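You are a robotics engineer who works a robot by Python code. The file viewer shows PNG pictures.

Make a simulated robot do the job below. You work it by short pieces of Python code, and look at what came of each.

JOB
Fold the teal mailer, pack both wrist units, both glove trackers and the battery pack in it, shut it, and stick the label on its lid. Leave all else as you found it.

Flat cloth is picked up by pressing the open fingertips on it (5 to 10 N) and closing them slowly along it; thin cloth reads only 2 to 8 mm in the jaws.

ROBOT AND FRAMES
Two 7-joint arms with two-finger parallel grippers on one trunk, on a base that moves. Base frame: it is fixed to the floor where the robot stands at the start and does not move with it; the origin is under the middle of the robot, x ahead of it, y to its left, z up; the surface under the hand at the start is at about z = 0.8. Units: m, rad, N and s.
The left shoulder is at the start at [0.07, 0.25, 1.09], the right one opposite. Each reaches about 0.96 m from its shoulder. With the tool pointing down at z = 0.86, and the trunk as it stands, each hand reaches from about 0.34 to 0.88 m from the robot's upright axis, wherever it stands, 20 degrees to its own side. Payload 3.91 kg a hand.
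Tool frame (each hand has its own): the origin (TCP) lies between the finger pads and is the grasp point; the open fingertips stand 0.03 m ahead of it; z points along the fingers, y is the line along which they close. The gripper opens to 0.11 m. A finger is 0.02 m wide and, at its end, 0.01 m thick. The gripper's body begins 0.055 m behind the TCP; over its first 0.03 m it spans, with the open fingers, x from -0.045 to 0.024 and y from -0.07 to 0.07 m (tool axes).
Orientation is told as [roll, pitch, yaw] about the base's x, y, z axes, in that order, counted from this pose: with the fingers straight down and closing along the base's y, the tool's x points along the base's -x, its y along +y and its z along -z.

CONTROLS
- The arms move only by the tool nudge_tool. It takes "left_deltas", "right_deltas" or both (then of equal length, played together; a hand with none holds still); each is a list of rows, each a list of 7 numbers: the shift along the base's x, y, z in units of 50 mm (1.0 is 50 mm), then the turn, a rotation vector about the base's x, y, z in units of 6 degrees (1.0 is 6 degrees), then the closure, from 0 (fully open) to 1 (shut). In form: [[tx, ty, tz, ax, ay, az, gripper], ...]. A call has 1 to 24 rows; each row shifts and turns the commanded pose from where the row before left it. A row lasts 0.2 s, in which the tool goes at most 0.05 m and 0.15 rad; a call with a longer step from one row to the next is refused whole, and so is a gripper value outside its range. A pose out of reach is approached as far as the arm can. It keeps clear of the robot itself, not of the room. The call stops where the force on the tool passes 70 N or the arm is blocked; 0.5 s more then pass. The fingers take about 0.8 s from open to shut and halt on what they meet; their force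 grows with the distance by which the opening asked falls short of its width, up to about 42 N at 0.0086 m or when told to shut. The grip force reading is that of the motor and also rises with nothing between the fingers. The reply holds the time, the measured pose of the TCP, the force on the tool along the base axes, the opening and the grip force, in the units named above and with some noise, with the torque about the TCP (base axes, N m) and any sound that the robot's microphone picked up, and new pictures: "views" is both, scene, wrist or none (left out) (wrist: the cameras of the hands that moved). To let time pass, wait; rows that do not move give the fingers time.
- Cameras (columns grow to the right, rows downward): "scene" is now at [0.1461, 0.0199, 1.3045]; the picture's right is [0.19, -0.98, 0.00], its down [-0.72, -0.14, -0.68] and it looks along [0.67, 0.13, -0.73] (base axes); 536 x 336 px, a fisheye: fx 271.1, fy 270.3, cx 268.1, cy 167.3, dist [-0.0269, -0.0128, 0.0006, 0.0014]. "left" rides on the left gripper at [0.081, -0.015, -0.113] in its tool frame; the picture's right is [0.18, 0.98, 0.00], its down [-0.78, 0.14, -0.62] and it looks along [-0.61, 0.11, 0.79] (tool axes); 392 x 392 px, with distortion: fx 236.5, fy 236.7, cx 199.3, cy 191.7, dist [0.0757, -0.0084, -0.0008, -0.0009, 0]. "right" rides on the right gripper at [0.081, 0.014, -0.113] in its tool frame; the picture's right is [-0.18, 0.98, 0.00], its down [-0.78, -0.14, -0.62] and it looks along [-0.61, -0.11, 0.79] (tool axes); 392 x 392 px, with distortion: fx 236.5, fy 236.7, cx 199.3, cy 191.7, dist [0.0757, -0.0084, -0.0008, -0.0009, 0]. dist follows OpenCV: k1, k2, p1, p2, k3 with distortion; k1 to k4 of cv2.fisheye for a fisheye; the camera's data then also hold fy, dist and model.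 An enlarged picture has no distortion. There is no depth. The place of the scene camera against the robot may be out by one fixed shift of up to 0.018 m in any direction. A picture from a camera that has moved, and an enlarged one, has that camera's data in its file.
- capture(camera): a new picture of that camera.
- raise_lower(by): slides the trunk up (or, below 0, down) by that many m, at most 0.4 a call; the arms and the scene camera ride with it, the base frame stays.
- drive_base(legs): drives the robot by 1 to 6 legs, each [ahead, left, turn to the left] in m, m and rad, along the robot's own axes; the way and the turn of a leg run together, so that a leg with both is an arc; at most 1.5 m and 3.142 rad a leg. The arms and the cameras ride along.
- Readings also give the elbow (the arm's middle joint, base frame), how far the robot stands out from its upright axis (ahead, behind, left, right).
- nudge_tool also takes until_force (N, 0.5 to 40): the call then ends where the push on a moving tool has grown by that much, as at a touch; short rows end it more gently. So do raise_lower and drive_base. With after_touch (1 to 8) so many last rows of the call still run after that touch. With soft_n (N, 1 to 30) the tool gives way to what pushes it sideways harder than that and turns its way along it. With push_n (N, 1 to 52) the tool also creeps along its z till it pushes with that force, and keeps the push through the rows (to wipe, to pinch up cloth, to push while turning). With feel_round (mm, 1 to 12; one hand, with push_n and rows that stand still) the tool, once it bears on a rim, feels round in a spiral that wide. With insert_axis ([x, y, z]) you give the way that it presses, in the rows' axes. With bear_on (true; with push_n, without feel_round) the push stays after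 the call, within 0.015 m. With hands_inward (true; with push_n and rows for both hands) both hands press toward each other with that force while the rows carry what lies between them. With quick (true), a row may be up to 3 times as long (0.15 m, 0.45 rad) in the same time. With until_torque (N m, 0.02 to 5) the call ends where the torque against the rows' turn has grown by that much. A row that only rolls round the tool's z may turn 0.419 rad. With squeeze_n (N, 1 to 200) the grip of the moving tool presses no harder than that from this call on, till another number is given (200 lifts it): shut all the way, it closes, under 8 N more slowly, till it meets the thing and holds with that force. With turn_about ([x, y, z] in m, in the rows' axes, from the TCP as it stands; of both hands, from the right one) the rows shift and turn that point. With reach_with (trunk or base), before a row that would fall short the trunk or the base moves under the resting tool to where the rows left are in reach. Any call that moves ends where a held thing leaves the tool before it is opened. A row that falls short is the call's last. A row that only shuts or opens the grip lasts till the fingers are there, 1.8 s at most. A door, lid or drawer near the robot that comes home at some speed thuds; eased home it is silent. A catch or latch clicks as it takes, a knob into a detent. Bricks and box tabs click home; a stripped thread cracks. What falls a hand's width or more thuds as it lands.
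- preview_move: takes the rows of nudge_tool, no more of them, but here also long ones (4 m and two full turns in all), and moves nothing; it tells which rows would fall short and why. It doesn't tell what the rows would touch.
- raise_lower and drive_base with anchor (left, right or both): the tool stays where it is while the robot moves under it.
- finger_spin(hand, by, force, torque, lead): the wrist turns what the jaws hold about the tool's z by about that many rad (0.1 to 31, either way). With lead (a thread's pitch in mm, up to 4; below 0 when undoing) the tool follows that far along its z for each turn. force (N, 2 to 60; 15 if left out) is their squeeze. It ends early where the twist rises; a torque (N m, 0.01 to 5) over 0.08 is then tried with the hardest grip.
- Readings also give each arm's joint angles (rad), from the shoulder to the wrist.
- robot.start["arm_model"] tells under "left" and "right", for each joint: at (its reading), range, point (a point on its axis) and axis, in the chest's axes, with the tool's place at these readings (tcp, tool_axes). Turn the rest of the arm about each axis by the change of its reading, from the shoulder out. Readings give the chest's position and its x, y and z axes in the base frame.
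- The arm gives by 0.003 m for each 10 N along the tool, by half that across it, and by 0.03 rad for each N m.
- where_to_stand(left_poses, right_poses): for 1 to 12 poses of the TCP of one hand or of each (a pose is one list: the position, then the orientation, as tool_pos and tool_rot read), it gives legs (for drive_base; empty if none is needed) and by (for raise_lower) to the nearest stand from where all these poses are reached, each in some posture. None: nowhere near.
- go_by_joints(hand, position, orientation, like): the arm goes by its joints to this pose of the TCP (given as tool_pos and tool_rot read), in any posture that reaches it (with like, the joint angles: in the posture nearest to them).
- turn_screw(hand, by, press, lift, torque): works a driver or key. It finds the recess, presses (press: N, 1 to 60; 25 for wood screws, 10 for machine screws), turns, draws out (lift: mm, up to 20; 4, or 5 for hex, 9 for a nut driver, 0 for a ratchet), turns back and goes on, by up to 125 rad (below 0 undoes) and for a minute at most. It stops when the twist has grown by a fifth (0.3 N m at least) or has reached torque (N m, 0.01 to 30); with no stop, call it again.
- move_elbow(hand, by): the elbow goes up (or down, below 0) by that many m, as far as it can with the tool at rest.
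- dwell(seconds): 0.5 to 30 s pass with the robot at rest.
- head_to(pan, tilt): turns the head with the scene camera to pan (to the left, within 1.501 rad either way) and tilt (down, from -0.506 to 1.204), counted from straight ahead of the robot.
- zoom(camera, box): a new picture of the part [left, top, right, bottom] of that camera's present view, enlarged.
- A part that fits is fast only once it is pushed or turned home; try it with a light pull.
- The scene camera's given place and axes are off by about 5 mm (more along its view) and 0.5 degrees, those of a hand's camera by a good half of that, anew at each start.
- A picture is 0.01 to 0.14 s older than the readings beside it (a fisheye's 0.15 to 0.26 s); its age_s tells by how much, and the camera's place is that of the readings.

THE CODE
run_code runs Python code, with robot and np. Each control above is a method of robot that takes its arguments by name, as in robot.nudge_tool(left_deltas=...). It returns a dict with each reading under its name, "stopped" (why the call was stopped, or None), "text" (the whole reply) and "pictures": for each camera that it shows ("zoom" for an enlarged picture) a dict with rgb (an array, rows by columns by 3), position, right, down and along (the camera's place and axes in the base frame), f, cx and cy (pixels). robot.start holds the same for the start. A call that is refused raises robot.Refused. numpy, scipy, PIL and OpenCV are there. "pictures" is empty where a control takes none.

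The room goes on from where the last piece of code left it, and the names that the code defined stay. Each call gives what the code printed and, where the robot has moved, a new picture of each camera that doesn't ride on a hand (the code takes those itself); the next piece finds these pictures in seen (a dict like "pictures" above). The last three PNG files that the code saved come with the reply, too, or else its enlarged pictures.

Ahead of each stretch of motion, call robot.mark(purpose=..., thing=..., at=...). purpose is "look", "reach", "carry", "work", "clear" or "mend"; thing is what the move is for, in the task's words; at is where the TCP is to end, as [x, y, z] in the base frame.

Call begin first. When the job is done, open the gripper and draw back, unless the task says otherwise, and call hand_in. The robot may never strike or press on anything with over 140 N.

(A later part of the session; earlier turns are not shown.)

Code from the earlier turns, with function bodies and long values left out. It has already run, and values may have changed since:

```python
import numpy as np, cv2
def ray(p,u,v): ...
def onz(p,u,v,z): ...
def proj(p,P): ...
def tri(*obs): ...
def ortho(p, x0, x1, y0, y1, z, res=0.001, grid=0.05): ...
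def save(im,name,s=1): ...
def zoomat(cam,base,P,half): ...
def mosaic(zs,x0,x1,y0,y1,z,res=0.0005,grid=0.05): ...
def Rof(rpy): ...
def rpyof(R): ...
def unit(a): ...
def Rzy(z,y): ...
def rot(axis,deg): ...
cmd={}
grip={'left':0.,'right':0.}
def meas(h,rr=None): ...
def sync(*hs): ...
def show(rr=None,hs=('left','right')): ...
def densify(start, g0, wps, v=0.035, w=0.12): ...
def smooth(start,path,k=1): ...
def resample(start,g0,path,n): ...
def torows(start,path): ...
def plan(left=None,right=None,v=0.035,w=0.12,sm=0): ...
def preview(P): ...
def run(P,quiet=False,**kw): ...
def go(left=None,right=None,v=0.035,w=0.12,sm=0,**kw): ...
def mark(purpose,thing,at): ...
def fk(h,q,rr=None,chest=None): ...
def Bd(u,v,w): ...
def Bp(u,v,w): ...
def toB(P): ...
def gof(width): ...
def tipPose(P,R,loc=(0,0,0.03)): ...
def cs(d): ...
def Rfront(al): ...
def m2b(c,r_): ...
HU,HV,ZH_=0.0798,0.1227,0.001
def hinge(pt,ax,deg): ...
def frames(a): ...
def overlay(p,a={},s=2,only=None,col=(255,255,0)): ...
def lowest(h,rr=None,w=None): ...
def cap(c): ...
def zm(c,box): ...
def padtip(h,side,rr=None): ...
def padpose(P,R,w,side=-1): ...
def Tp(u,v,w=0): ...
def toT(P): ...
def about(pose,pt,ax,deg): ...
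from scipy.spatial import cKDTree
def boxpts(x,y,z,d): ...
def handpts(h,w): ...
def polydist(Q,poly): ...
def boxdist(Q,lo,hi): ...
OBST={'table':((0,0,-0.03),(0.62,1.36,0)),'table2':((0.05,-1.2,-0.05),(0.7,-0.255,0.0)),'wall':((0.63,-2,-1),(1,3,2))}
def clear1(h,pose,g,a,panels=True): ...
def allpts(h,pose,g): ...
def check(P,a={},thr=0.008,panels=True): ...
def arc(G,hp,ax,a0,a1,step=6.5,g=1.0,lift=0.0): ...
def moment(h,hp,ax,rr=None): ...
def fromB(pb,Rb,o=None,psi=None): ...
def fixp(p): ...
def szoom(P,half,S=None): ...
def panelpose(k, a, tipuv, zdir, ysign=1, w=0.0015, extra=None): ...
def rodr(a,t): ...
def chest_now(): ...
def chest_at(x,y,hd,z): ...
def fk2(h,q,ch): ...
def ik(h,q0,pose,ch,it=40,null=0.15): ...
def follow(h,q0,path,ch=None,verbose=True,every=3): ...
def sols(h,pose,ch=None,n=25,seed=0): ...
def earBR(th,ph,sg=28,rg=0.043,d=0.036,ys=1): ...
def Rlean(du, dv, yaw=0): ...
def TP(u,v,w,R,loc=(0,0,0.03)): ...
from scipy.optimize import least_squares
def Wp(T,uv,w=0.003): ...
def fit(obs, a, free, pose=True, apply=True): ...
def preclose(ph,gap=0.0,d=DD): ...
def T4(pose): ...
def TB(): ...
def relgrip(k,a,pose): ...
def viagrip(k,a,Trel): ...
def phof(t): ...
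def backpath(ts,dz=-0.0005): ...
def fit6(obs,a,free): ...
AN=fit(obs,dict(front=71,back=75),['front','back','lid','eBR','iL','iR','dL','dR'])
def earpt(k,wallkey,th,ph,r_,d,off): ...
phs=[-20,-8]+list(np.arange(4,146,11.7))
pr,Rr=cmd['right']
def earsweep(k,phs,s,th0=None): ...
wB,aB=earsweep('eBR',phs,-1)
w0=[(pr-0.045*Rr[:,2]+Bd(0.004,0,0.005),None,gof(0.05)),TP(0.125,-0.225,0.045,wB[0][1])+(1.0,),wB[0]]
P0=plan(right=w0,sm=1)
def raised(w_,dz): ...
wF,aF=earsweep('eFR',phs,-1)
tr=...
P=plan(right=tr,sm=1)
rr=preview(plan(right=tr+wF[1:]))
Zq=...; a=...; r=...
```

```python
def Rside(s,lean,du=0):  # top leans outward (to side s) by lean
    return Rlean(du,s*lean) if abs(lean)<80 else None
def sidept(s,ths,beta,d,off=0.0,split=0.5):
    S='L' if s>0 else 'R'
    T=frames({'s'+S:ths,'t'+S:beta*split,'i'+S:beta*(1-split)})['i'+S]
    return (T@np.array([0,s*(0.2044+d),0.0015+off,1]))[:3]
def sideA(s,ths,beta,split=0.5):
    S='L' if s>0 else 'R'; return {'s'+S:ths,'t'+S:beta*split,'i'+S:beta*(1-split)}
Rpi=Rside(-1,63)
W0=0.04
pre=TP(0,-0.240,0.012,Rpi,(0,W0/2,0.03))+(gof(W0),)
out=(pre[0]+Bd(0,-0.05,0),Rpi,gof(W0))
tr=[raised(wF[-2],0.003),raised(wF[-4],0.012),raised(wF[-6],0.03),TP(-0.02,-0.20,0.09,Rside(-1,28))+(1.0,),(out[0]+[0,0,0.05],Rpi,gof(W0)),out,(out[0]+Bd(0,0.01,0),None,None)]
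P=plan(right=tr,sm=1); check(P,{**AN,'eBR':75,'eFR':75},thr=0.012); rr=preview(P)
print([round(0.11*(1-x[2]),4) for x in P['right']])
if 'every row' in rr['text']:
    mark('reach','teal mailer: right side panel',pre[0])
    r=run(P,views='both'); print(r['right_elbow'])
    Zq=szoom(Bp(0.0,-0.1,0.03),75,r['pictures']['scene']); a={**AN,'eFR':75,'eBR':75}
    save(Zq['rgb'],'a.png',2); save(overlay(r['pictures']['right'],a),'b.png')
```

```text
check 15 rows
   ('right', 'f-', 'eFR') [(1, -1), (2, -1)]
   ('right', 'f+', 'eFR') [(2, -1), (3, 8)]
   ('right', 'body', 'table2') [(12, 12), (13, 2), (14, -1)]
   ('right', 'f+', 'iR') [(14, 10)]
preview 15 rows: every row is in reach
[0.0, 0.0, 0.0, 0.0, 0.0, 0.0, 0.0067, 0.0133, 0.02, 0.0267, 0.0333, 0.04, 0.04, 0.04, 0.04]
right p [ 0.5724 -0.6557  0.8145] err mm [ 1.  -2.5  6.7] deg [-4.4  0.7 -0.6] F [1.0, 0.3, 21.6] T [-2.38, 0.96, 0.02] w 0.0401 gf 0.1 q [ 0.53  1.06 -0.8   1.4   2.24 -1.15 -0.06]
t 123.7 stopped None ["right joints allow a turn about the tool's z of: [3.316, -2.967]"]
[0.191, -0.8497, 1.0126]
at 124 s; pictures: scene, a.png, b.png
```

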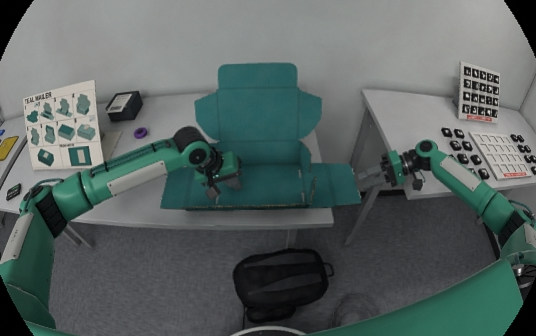

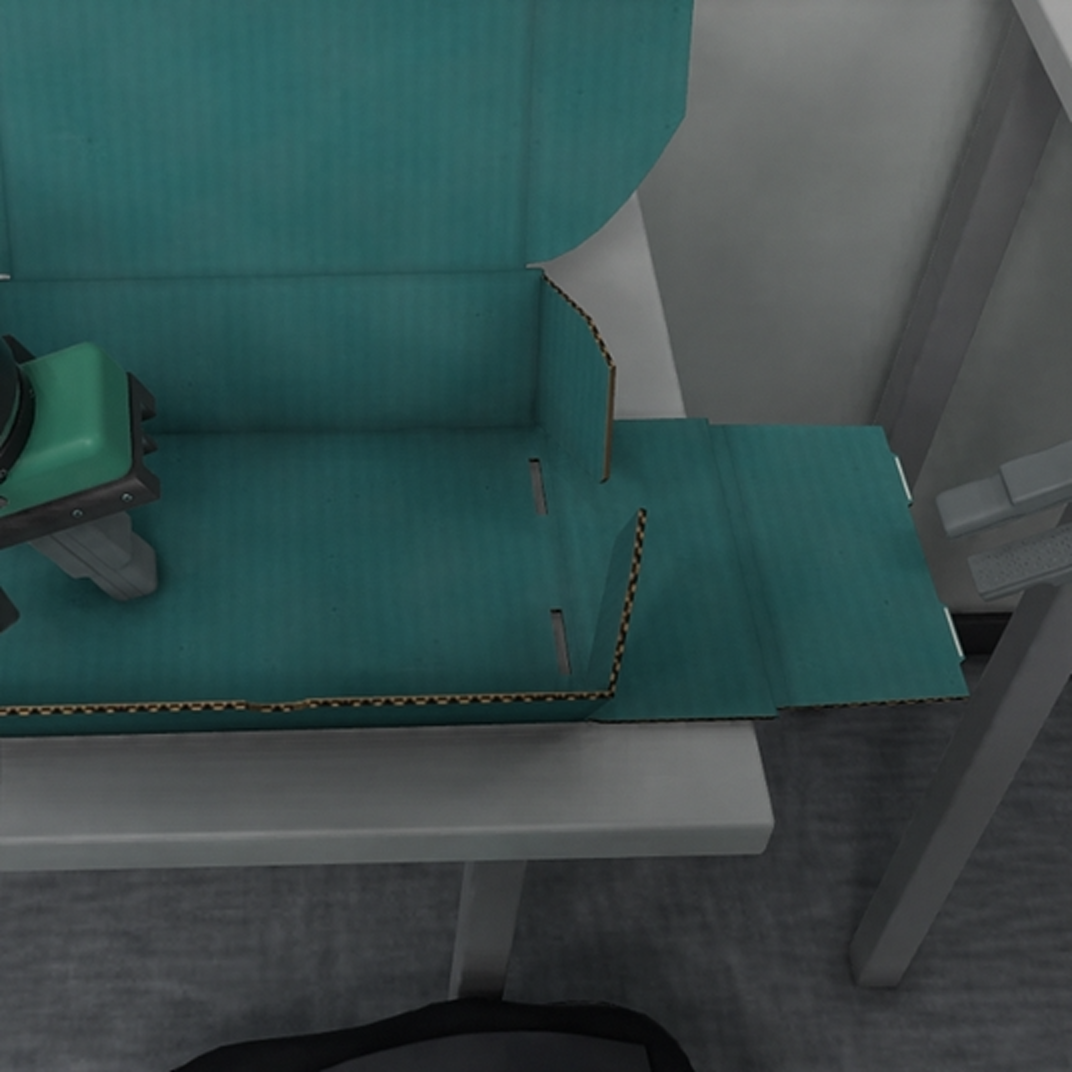

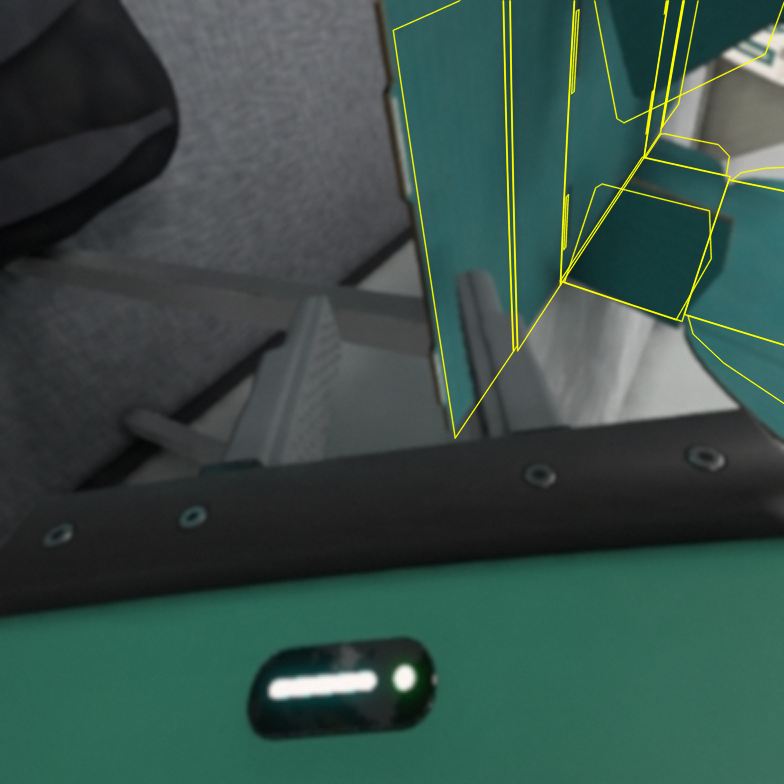

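```python
OBST['table2']=((0.04,-1.2,-0.05),(0.7,-0.243,0.003))
Rpi=Rside(-1,55)
pre0=TP(0,-0.279,0.016,Rpi,(0,W0/2,0.03))+(gof(W0),)
P=plan(right=[pre0+(2,)]); check(P,{**AN,'eBR':68,'eFR':82},thr=0.02)
mark('mend','right hand off the next bench',pre0[0])
r=run(P)
obs=[(Zq,'base',(-.0255,-.1167),(556,609),2),(Zq,'base',(.0575,-.1167),(534,459),2),(Zq,'iR',(-.0735,-.277),(968,695),2),(Zq,'iR',(.0735,-.277),(881,427),2),(Zq,'sR',(.0798,-.1984),(707,418),2),(Zq,'front',(-.153,.011),(246,702),2),(Zq,'front',(-.153,-.011),(308,700),2),(Zq,'back',(.154,-.112),(527,266),2),(Zq,'eBR',(.1355,-.194,.0015),(612,367),2),(Zq,'eBR',(.084,-.194,.0015),(606,480),2),(Zq,'eFR',(-.1355,-.194,.0015),(642,511),2)]
AN=fit(obs,dict(AN,eBR=70,eFR=75),['front','back','eBR','eFR','iR'])
```

```text
check 2 rows
   ('right', 'f+', 'iR') [(0, 12), (1, 14)]
   ('right', 'body', 'table2') [(0, 2), (1, 7)]
right p [ 0.5729 -0.6517  0.8147] err mm [ 1.4  0.7 -2.1] deg [-0.3 -0.1 -0.3] F [-0.2, 0.5, -0.7] T [0.0, 0.05, 0.05] w 0.0401 gf 0.0 q [ 0.55  1.08 -0.82  1.45  2.17 -1.13  0.  ]
t 125.4 stopped None ["right joints allow a turn about the tool's z of: [3.142, -3.142]"]
o [ 0.6252 -0.3422  0.8   ] psi -9.81 {'front': 64.3, 'back': 65.5, 'eBR': 75.1, 'eFR': 74.8, 'iR': -1.5} res [ 0.5 -0.6  0.6 -0.6  0.1  0.9 -0.1 -0.8  0.4 -0.7 -0.1 -0.1 -0.2 -0.
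 -1.   1.8  0.1 -0.5 -0.1  0.1 -0.1  0.4]
at 125 s; pictures: scene
```

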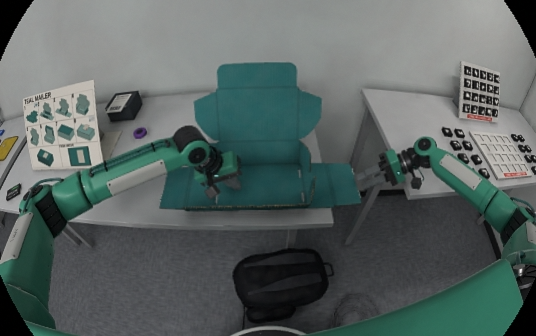

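```python
def okcheck(P,a,allow=(),thr=0.006,panels=True):
    n=max(len(x) for x in P.values()); bad={}
    for i in range(n):
        ai=a(i) if callable(a) else a
        cur={h:(P[h][i] if h in P else cmd[h]+(grip[h],)) for h in cmd}
        for h in P:
            for k,d in clear1(h,cur[h][:2],cur[h][2],ai,panels).items():
                if d<thr and not (k[0] in('f+','f-') and k[1] in allow) and k not in allow: bad.setdefault((h,)+k,[]).append((i,round(float(d)*1000)))
        d=cKDTree(allpts('left',cur['left'][:2],cur['left'][2])).query(allpts('right',cur['right'][:2],cur['right'][2]))[0].min()
        if d<0.012: bad.setdefault('hands',[]).append((i,round(float(d)*1000)))
    for k,v in bad.items(): print('  BAD',k,v if len(v)<7 else (v[0],'..',min(v,key=lambda t:t[1]),'..',v[-1]))
    if bad: return False
    n=max(len(x) for x in P.values()); kw={h+'_deltas':torows(cmd[h],P[h] if n<=24 else resample(cmd[h],grip[h],P[h],24)) for h in P}
    t=robot.preview_move(**kw)['text']
    if 'every row is in reach' not in t: print('  REACH',t[:700]); return False
    return True
sync('right')
def pinchside(s,ths,beta,d=0.04):
    return TP(*sidept(s,ths,beta,d),Rside(s,90-ths-beta))
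def pre_at(s,ths,beta,W,d=0.04,gap=0.002):
    return TP(*sidept(s,ths,beta,d,0.0015+gap),Rpi,(0,-s*W/2,0.03))+(gof(W),)
w1=[pre_at(-1,0,0,0.04,0.04,0.009)+(3,),pre_at(-1,0,0,0.028)+(1,),pre_at(-1,6,10,0.017)+(1,),pinchside(-1,12,23)+(1.0,1),(None,None,None,2)]
P=plan(right=w1)
if okcheck(P,AN,allow=('iR',)):
    mark('reach','teal mailer: right side panel',w1[3][0])
    r=run(P)
    sq=[(12,30),(12,37),(12,44),(13,50),(14,56),(15,62),(17,67),(19,72),(21,77),(23,82),(25,87)]
    P=plan(right=[pinchside(-1,*x)+(1.0,) for x in sq]+[(None,None,None,3)])
    if r['right_gripper_force']>20 and okcheck(P,lambda i:{**AN,**sideA(-1,*sq[min(i,len(sq)-1)])},allow=('iR',)):
        mark('work','teal mailer: fold the right side',P['right'][-1][0])
        r=run(P,views='both'); show()
        a={**AN,**sideA(-1,*sq[-1])}
        Zq=szoom(Bp(0.0,-0.13,0.03),55,r['pictures']['scene'])
        save(np.hstack([overlay(r['pictures']['right'],a),overlay(Zq,a,s=784/536)]),'a.png')
```

```text
right p [ 0.5789 -0.6004  0.8616] err mm [-2.1 -2.4  1.8] deg [-0.5  0.1  0.1] F [-1.2, -7.5, 1.3] T [-0.14, 0.18, 0.16] w 0.0018 gf 41.9 q [ 0.62  1.07 -0.84  1.59  2.1  -1.08  0.19]
t 127.2 stopped None ["right joints allow a turn about the tool's z of: [2.967, -3.316]"]
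right p [ 0.5966 -0.5038  0.9045] err mm [-0.1  3.2  0.5] deg [ 0.4 -0.   0. ] F [1.4, 2.2, -1.3] T [0.36, -0.17, 0.04] w 0.0022 gf 42.1 q [ 1.3   0.64 -1.48  1.73  1.21 -1.88  1.18]
t 132.9 stopped None ["right joints allow a turn about the tool's z of: [1.745, -4.189]"]
left p [ 0.6271 -0.2687  0.8326] err mm [-0.4  0.2  0.2] deg [-0.2 -0.  -0.1] F [-0.5, -1.3, 14.0] T [-0.07, 0.08, 0.01] w 0.0 gf 32.8 q [ 1.13  0.49 -1.45  1.65  1.24 -1.06  1.04]
right p [ 0.5966 -0.5038  0.9045] err mm [-0.1  3.2  0.5] deg [ 0.4 -0.   0. ] F [1.4, 2.2, -1.3] T [0.36, -0.17, 0.04] w 0.0022 gf 42.1 q [ 1.3   0.64 -1.48  1.73  1.21 -1.88  1.18]
t 132.9 stopped None ["right joints allow a turn about the tool's z of: [1.745, -4.189]"]
at 133 s; pictures: scene, a.png
```

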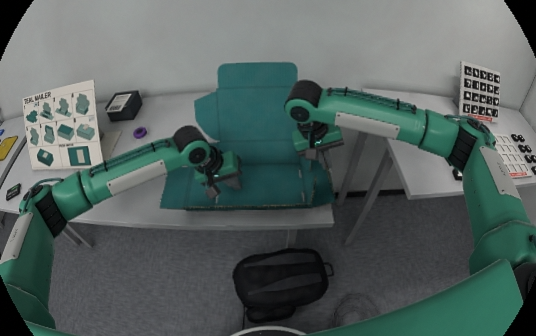

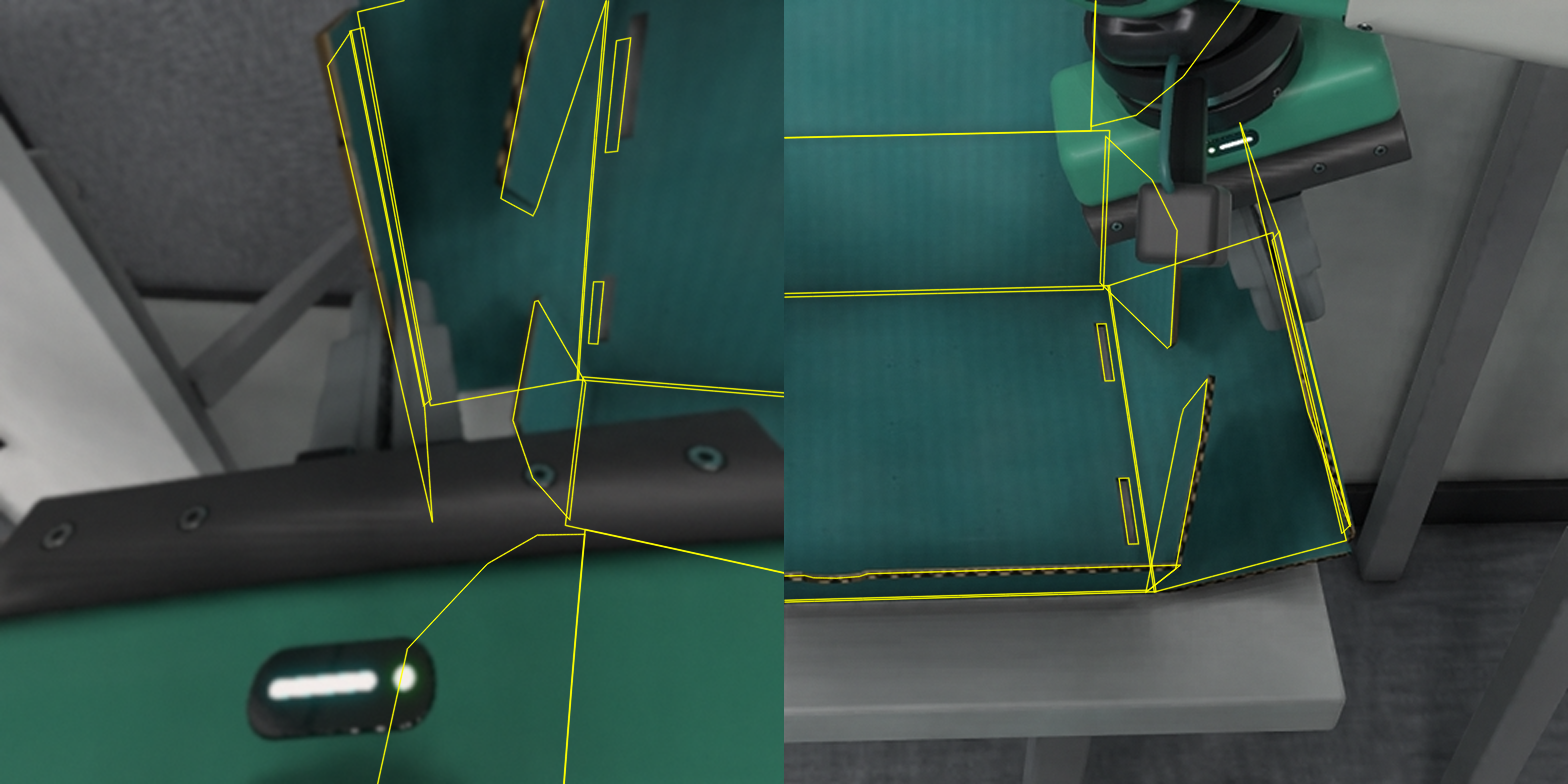

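```python
tipm=toB(meas('right')[0]+0.03*meas('right')[1][:,2]); print(tipm)
for sp in (0,0.15,0.3,0.5):
    so=least_squares(lambda x:(sidept(-1,x[0],112-x[0],x[1],0,sp)-tipm)[1:]*1000,[20,0.04],x_scale=[1,0.001]); print(sp,so.x)
Zs=szoom(Bp(-0.07,-0.19,0.04),25); save(Zs['rgb'],'a.png',2)
```

```text
[-0.00072031 -0.17517404  0.07660682]
0 [2.03221715 0.07788058]
0.15 [1.28055718 0.07719297]
0.3 [1.56311739 0.0750948 ]
0.5 [3.84050528 0.07005367]
at 133 s; pictures: a.png
```

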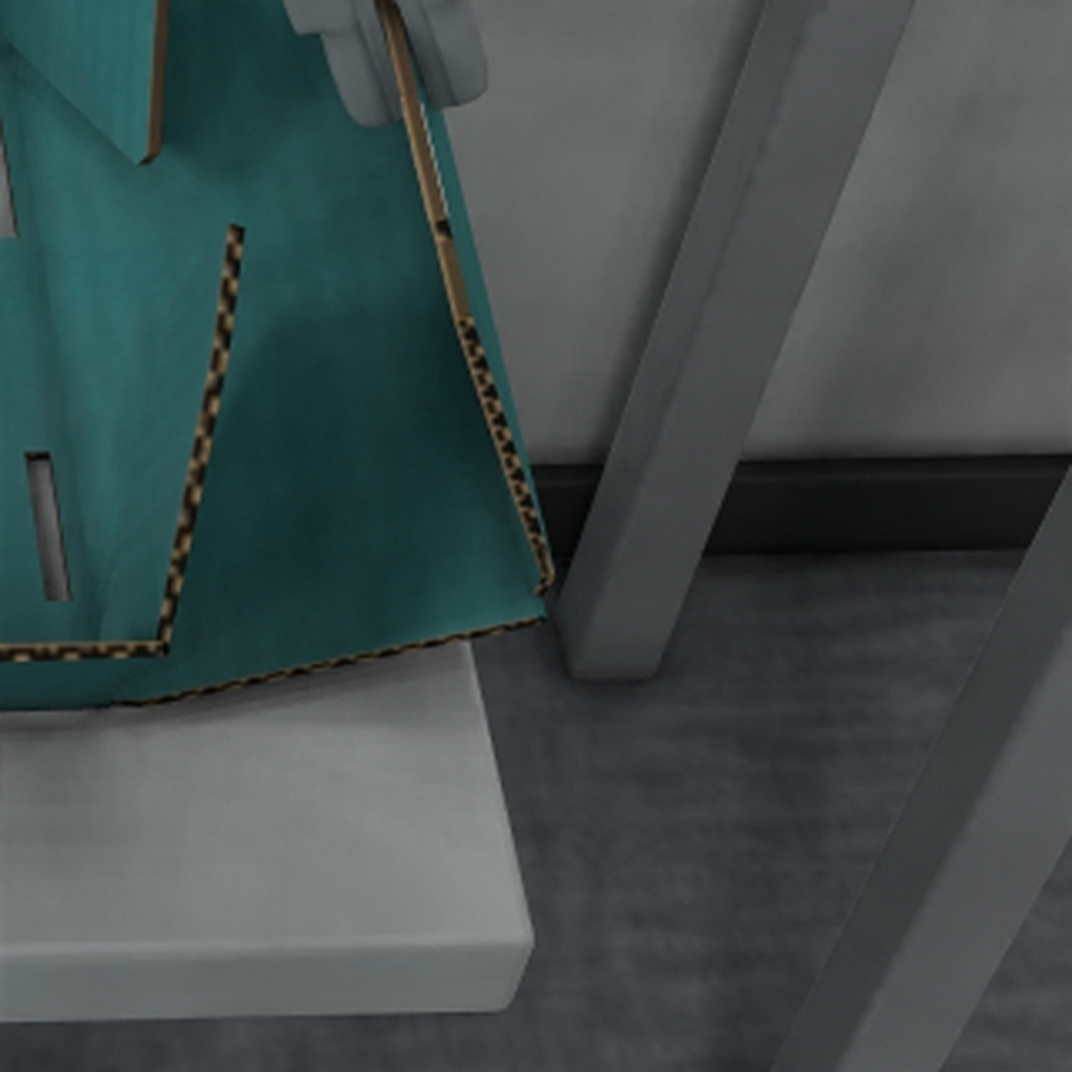

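```python
a=fit([(Zs,'sR',(-.0798,-.1984),(543,616),2),(Zs,'base',(-.0255,-.1167),(38,453),2),(Zs,'iR',(-.0735,-.277,.0015),(463,318),2)],{**AN,**sideA(-1,20,92)},['sR','iR'],pose=False)
ths0=a['sR']
F=frames({**AN,**sideA(-1,ths0,112-ths0)})['iR']; loc=(np.linalg.inv(F)@np.r_[tipm,1])[:3]; print(loc); dg=-loc[1]-0.2044
sq=[(t,np.interp(t,[ths0,76],[112,114])-t) for t in np.linspace(ths0,76,9)[1:]]
P=plan(right=[pinchside(-1,*x,d=dg)+(1.0,) for x in sq]+[(None,None,None,2)])
if okcheck(P,lambda i:{**AN,'eFR':85,'eBR':85,**sideA(-1,*sq[min(i,len(sq)-1)])},allow=('iR',)):
    mark('work','teal mailer: fold the right side',P['right'][-1][0])
    r=run(P,views='both'); show(hs=('left',))
    a={**AN,'eFR':85,'eBR':85,**sideA(-1,*sq[-1])}
    Zq=szoom(Bp(0.0,-0.11,0.03),55,r['pictures']['scene'])
    save(np.hstack([overlay(r['pictures']['right'],a),overlay(Zq,a,s=784/536)]),'a.png')
```

```text
o [ 0.6252 -0.3422  0.8   ] psi -9.81 {'sR': 20.4, 'iR': 46.0} res [-0.7 -4.4  1.6 -0.9  0.9  3.4]
[-0.00072031 -0.2523032   0.00468336]
right p [ 0.6067 -0.448   0.9527] err mm [-0.   1.4  0.6] deg [0.1 0.1 0.1] F [0.1, -0.4, -3.4] T [0.15, -0.01, -0.07] w 0.002 gf 41.9 q [ 1.56  0.5  -1.7   1.67  1.44 -1.84  1.29]
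t 135.8 stopped None ["right joints allow a turn about the tool's z of: [1.745, -4.189]"]
left p [ 0.627  -0.2684  0.8343] err mm [-0.5  0.5  1.9] deg [-0.3 -0.3  0. ] F [-0.6, -0.3, 13.0] T [-0.09, 0.04, -0.01] w 0.0 gf 32.6 q [ 1.14  0.49 -1.45  1.66  1.24 -1.06  1.05]
t 135.8 stopped None ["right joints allow a turn about the tool's z of: [1.745, -4.189]"]
at 136 s; pictures: scene, a.png
```

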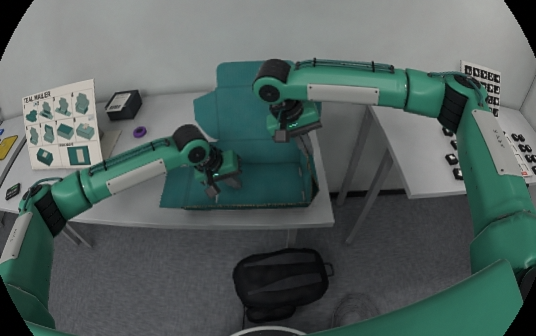

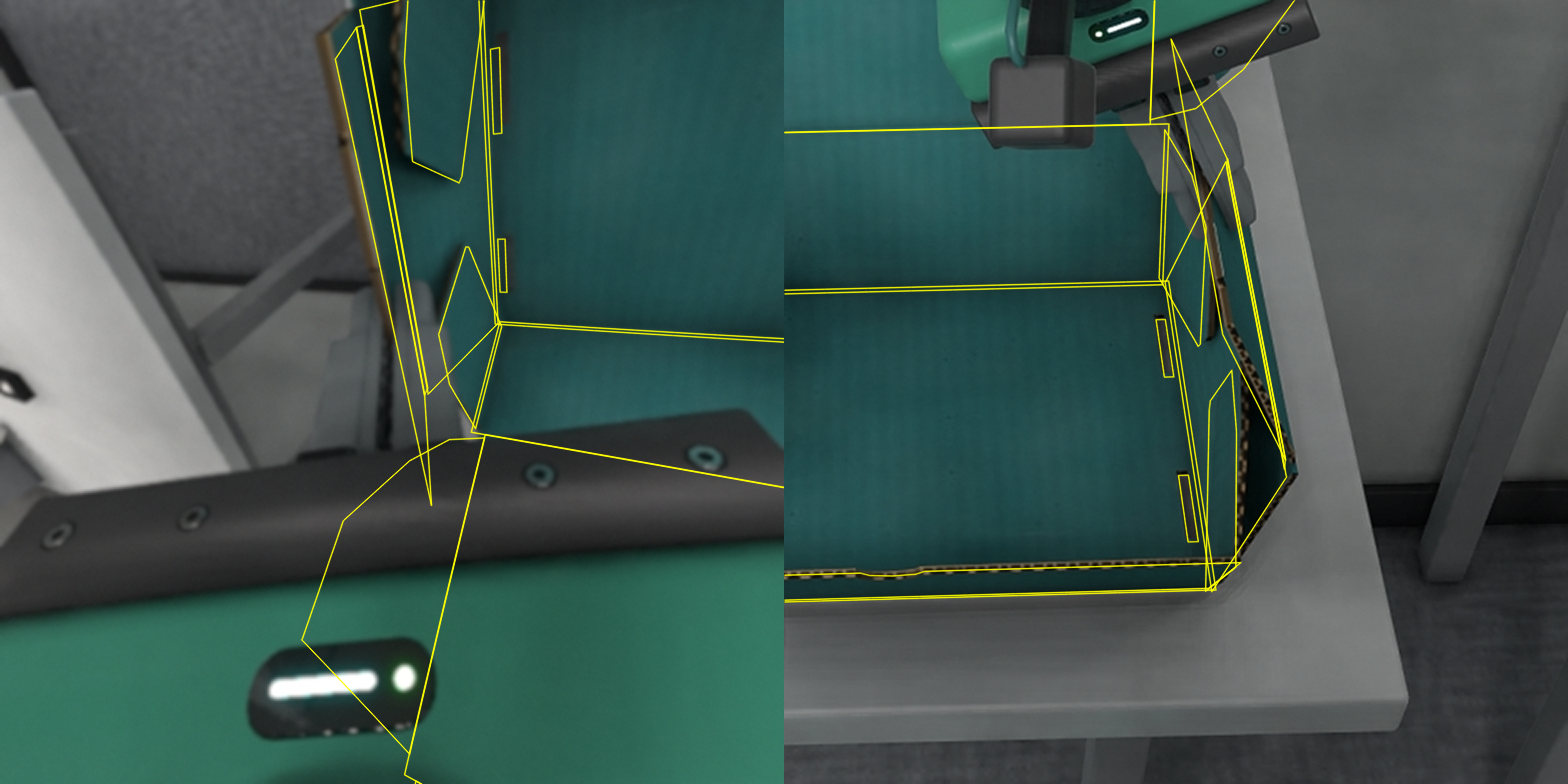

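```python
def pushside(s,ths,beta,d,lean,W,heel=0.0,off=-0.0015):
    R=Rside(s,lean); return TP(*sidept(s,ths,beta,d,off),R,(0,s*(W/2+heel),0.03))+(gof(W),)
sq=[(77,39,dg,-22,0.02,0),(79,41,dg,-17,0.04,0),(81,44,dg,-12,0.06,0),(84,50,dg,-8,0.06,0),(87,58,dg,-5,0.06,0),(89,67,dg,-3,0.06,0),(90,77,dg,-2,0.06,0),(90,87,dg,-2,0.06,0),(90,97,dg-0.006,-2,0.06,0.009),(90,107,dg-0.004,-3,0.06,0.009),(90,117,dg-0.002,-4,0.06,0.009)]
P=plan(right=[pushside(-1,*x)+(1,) for x in sq]+[(None,None,None,3)])
if okcheck(P,lambda i:{**AN,'eFR':90,'eBR':90,**sideA(-1,*sq[min(i,len(sq)-1)][:2])},allow=('iR',)):
    mark('work','teal mailer: fold the right side',P['right'][-1][0])
    r=run(P,views='both'); show(hs=('left',))
    a={**AN,'eFR':90,'eBR':90,**sideA(-1,*sq[-1][:2])}
    Zq=szoom(Bp(0.0,-0.11,0.03),55,r['pictures']['scene'])
    save(np.hstack([overlay(r['pictures']['right'],a),overlay(Zq,a,s=784/536)]),'a.png')
```

```text
BAD hands [(9, 9), (10, 5), (11, 5), (12, 5), (13, 5)]
at 136 s; pictures: none, as the robot has not moved
```

```python
sq=[(77,39,dg,-21,0.02,0),(79,41,dg,-15,0.042,0),(81,44,dg,-9,0.042,0),(84,50,dg,-3,0.042,0),(87,58,dg,2,0.042,0),(89,67,dg,6,0.042,0),(90,77,dg,8,0.042,0),(90,87,dg-0.008,8,0.042,0.009),(90,97,dg-0.008,8,0.042,0.009),(90,107,dg-0.006,7,0.042,0.009),(90,117,dg-0.003,5,0.042,0.009)]
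P=plan(right=[pushside(-1,*x)+(1,) for x in sq]+[(None,None,None,3)])
if okcheck(P,lambda i:{**AN,'eFR':90,'eBR':90,**sideA(-1,*sq[min(i,len(sq)-1)][:2])},allow=('iR',)):
    mark('work','teal mailer: fold the right side',P['right'][-1][0])
    r=run(P,views='both'); show(hs=('left',))
    a={**AN,'eFR':90,'eBR':90,**sideA(-1,*sq[-1][:2])}
    Zq=szoom(Bp(0.0,-0.11,0.03),55,r['pictures']['scene'])
    save(np.hstack([overlay(r['pictures']['right'],a),overlay(Zq,a,s=784/536)]),'a.png')
```

```text
right p [ 0.6182 -0.3773  0.9208] err mm [ 1.4 13.8 27. ] deg [ 0.9 -0.9  0.6] F [5.5, 28.2, 49.3] T [-0.03, 0.14, -0.12] w 0.0378 gf 0.1 q [ 1.38  0.56 -1.52  1.7   1.43 -1.43  1.24]
t 138.7 stopped None ["right joints allow a turn about the tool's z of: [1.745, -4.189]"]
left p [ 0.6279 -0.2685  0.8329] err mm [0.4 0.4 0.5] deg [-1.1 -0.6 -0.1] F [3.5, -8.8, 14.2] T [-0.32, -0.08, 0.09] w 0.0 gf 32.5 q [ 1.12  0.48 -1.45  1.64  1.24 -1.04  1.04]
t 138.7 stopped None ["right joints allow a turn about the tool's z of: [1.745, -4.189]"]
at 139 s; pictures: scene, a.png
```

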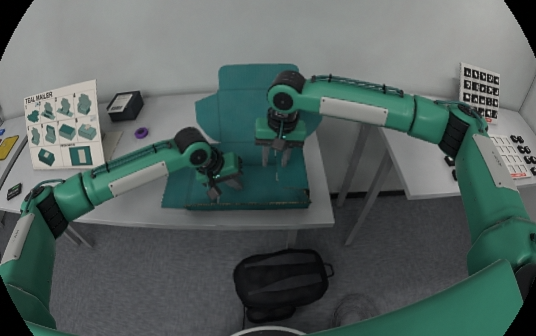

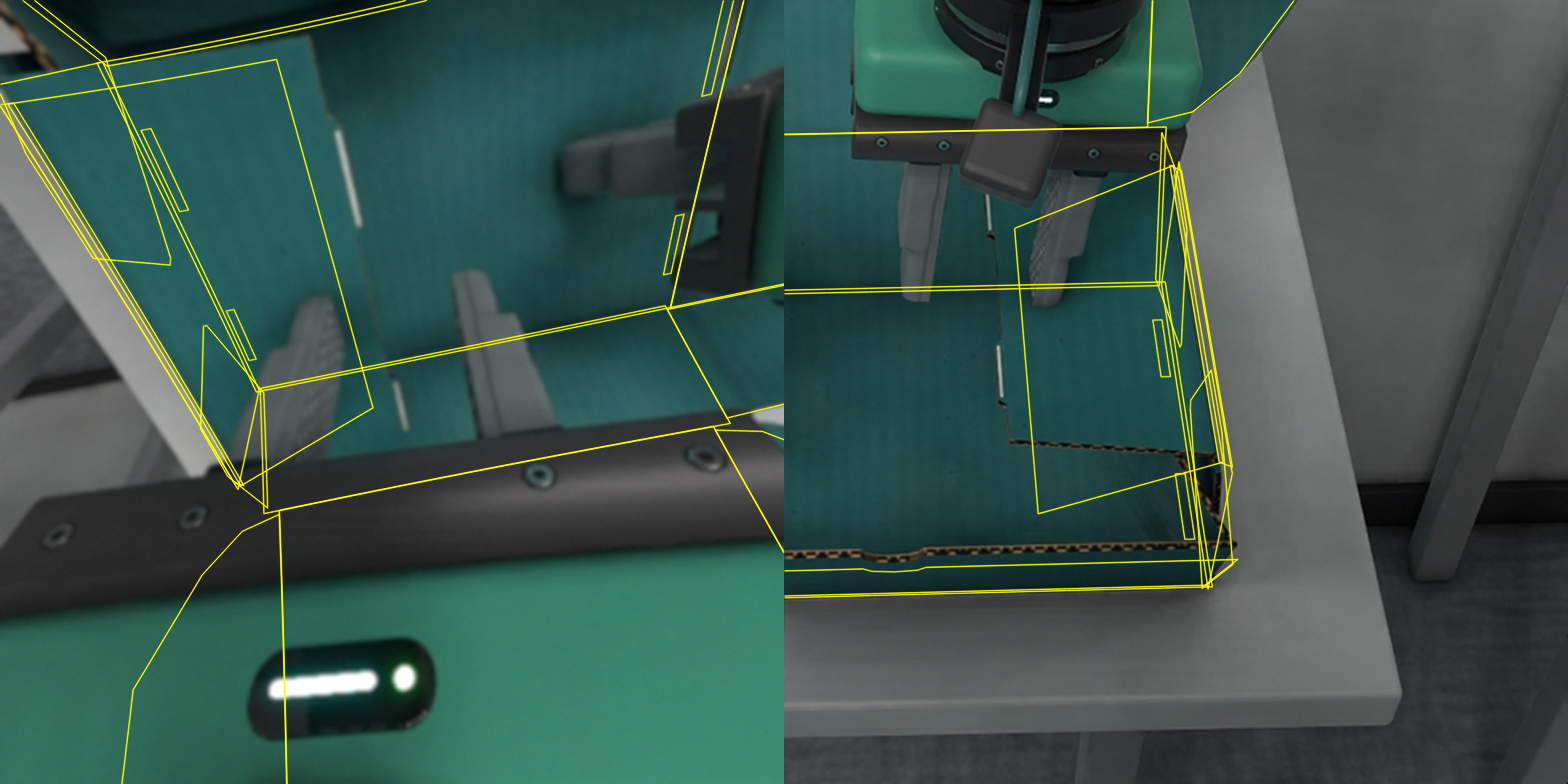

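```python
Zj=szoom(Bp(-0.05,-0.11,0.05),28); pLj=cap('left')
pm,Rm=meas('right'); 
mark('mend','teal mailer: right side',pm+[0,0,0.012])
r=go(right=[(pm+Bd(0,-0.002,0.003),cmd['right'][1],None,2),(pm+Bd(0,-0.006,0.012),None,None,1),(None,None,None,3)],views='both'); show(hs=('left',))
save(Zj['rgb'],'a.png',2)
Zq=szoom(Bp(0.0,-0.05,0.05),65,r['pictures']['scene']); save(Zq['rgb'],'b.png',2)
save(np.hstack([pLj['rgb'],cap('left')['rgb']]),'c.png',2)
```

```text
right p [ 0.6164 -0.3828  0.9344] err mm [-0.8  0.4  1.6] deg [-0.1  0.2  0.3] F [-0.9, -0.4, 2.3] T [-0.05, 0.08, -0.05] w 0.042 gf 0.0 q [ 1.42  0.56 -1.53  1.71  1.47 -1.47  1.25]
t 140.8 stopped None ["right joints allow a turn about the tool's z of: [1.745, -4.189]"]
left p [ 0.628  -0.2689  0.8329] err mm [0.5 0.  0.5] deg [-0.3 -0.3 -0.1] F [-0.1, -2.3, 14.4] T [-0.12, 0.04, 0.01] w 0.0 gf 32.0 q [ 1.13  0.49 -1.45  1.65  1.24 -1.06  1.04]
t 140.8 stopped None ["right joints allow a turn about the tool's z of: [1.745, -4.189]"]
at 141 s; pictures: scene, a.png, b.png, c.png
```

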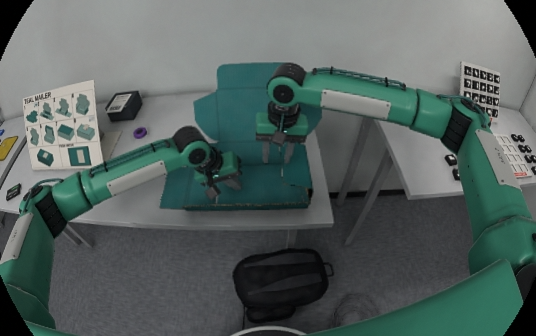

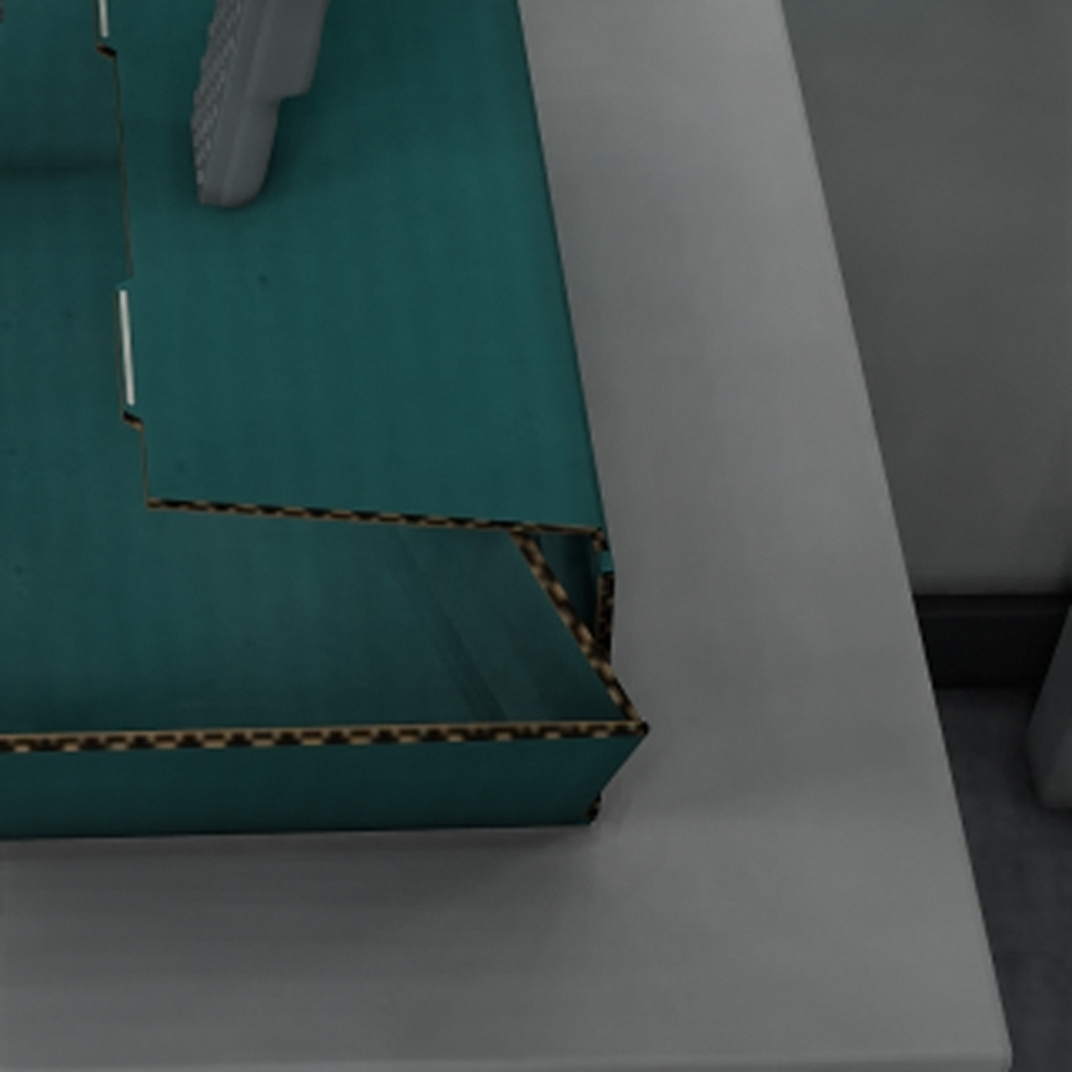

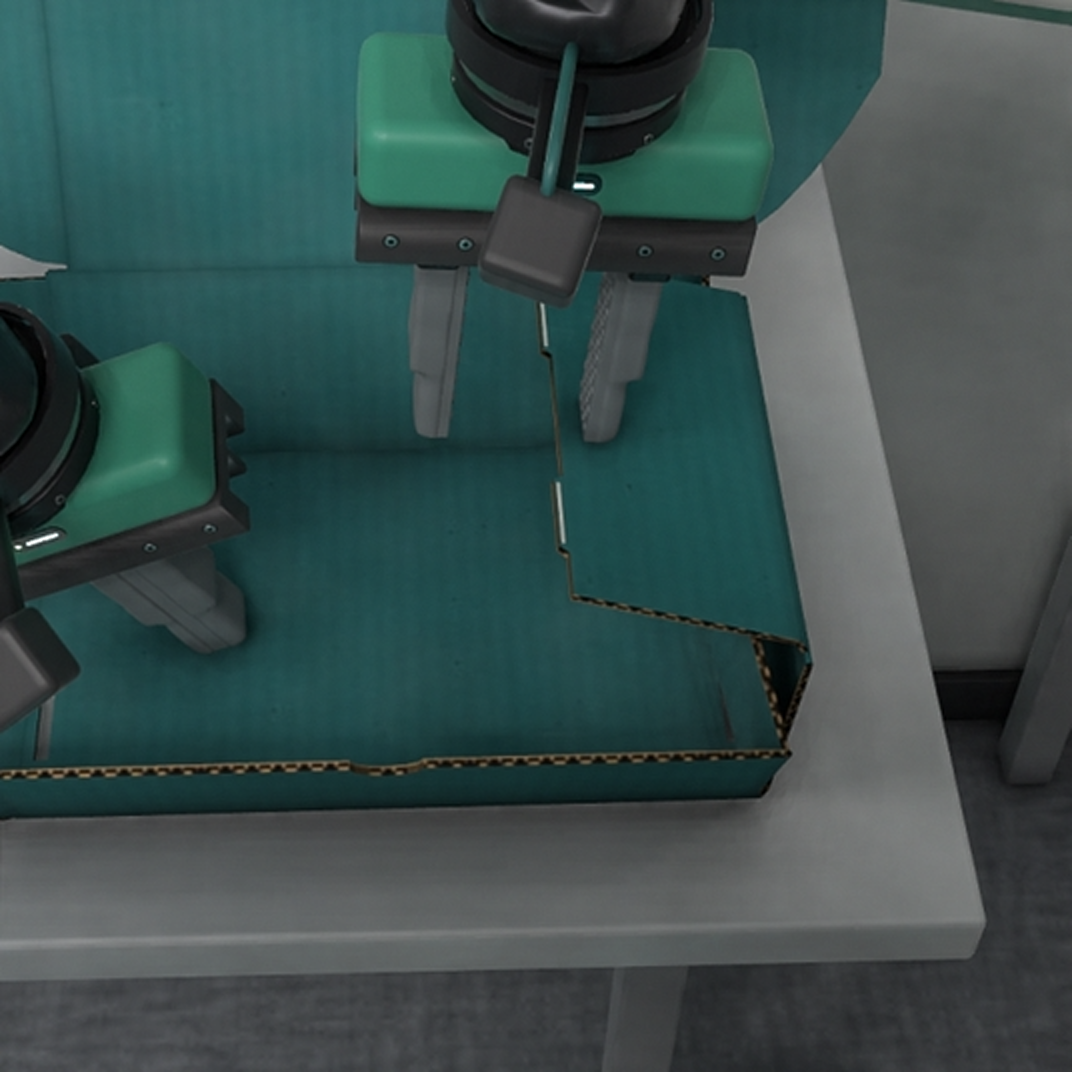

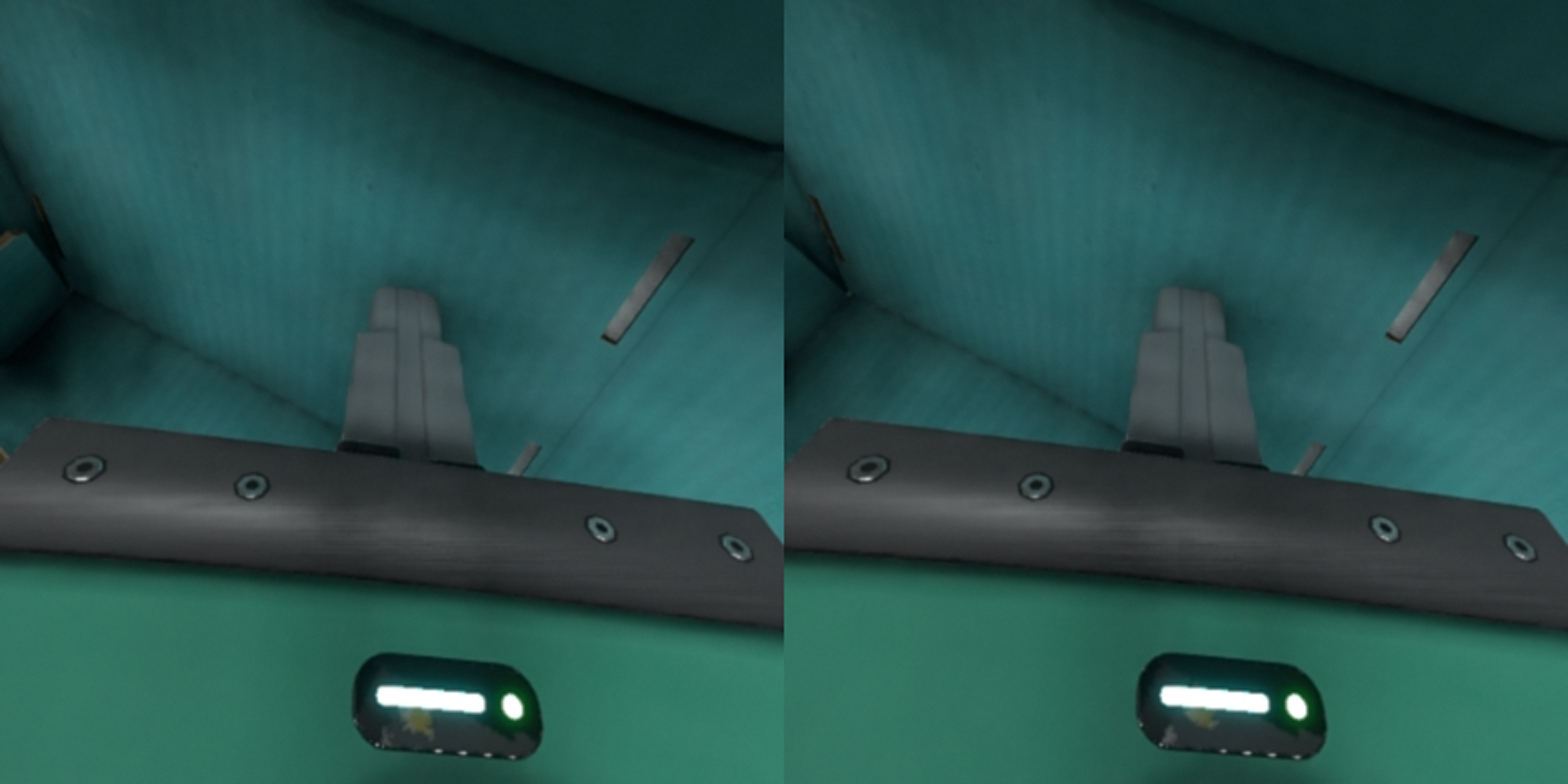

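```python
sync('right')
tp=toB(padtip('right',-1)); print(tp)
def Rsk(s,lean,sk):  # pinch along the side panel, leaning toward the robot by sk within the panel's plane
    return rot(Bd(1,0,0),-s*lean)@rot(Bd(0,1,0),-sk)@Rlean(0,0)
Wc=0.042
def padat(v,w,R,u=0.0): return TP(u,v,w,R,(0,-Wc/2,0.03))+(gof(Wc),)
hold=TP(0.008,*sidept(-1,80,12,0.042)[1:],Rsk(-1,-2,28))
wps=[padat(-0.085,0.113,Rsk(-1,4,5))+(1,),padat(-0.103,0.121,Rsk(-1,3,11),0.002)+(1,),padat(-0.122,0.124,Rsk(-1,1,17),0.004)+(1,),padat(-0.141,0.123,Rsk(-1,0,23),0.006)+(1,),hold+(gof(Wc),1),(None,None,1.0,1),(None,None,None,2)]
sq=[(87,55),(85,42),(80,32),(74,25),(68,20),(80,12),(80,12),(80,12)]
P=plan(right=wps)
if okcheck(P,lambda i:{**AN,'eFR':85,'eBR':85,**sideA(-1,*sq[min(i,len(sq)-1)])},allow=('iR',)):
    mark('mend','teal mailer: right side',hold[0])
    r=run(P,views='both'); show(hs=('left',))
    AN.update({'eFR':82,'eBR':82,**sideA(-1,80,12)})
    Zq=szoom(Bp(0.0,0.0,0.05),100,r['pictures']['scene'])
    save(overlay(Zq,AN),'a.png'); save(overlay(r['pictures']['right'],AN),'b.png')
```

```text
[-0.00179291 -0.05990317  0.1027256 ]
right p [ 0.5962 -0.4737  0.9511] err mm [-0.2 -0.6  0.6] deg [-0.9  0.2  0.1] F [0.0, -3.7, 5.5] T [-0.55, 0.16, 0.18] w 0.0062 gf 42.4 q [ 1.47  0.8  -1.64  2.07  0.94 -1.46  1.44]
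t 143.3 stopped None ["right joints allow a turn about the tool's z of: [2.269, -4.712]"]
left p [ 0.628  -0.2689  0.8329] err mm [0.5 0.  0.5] deg [-0.1 -0.3 -0.1] F [0.2, -0.8, 15.1] T [-0.08, 0.05, -0.01] w 0.0 gf 32.5 q [ 1.13  0.49 -1.45  1.65  1.24 -1.06  1.04]
t 143.3 stopped None ["right joints allow a turn about the tool's z of: [2.269, -4.712]"]
at 143 s; pictures: scene, a.png, b.png
```

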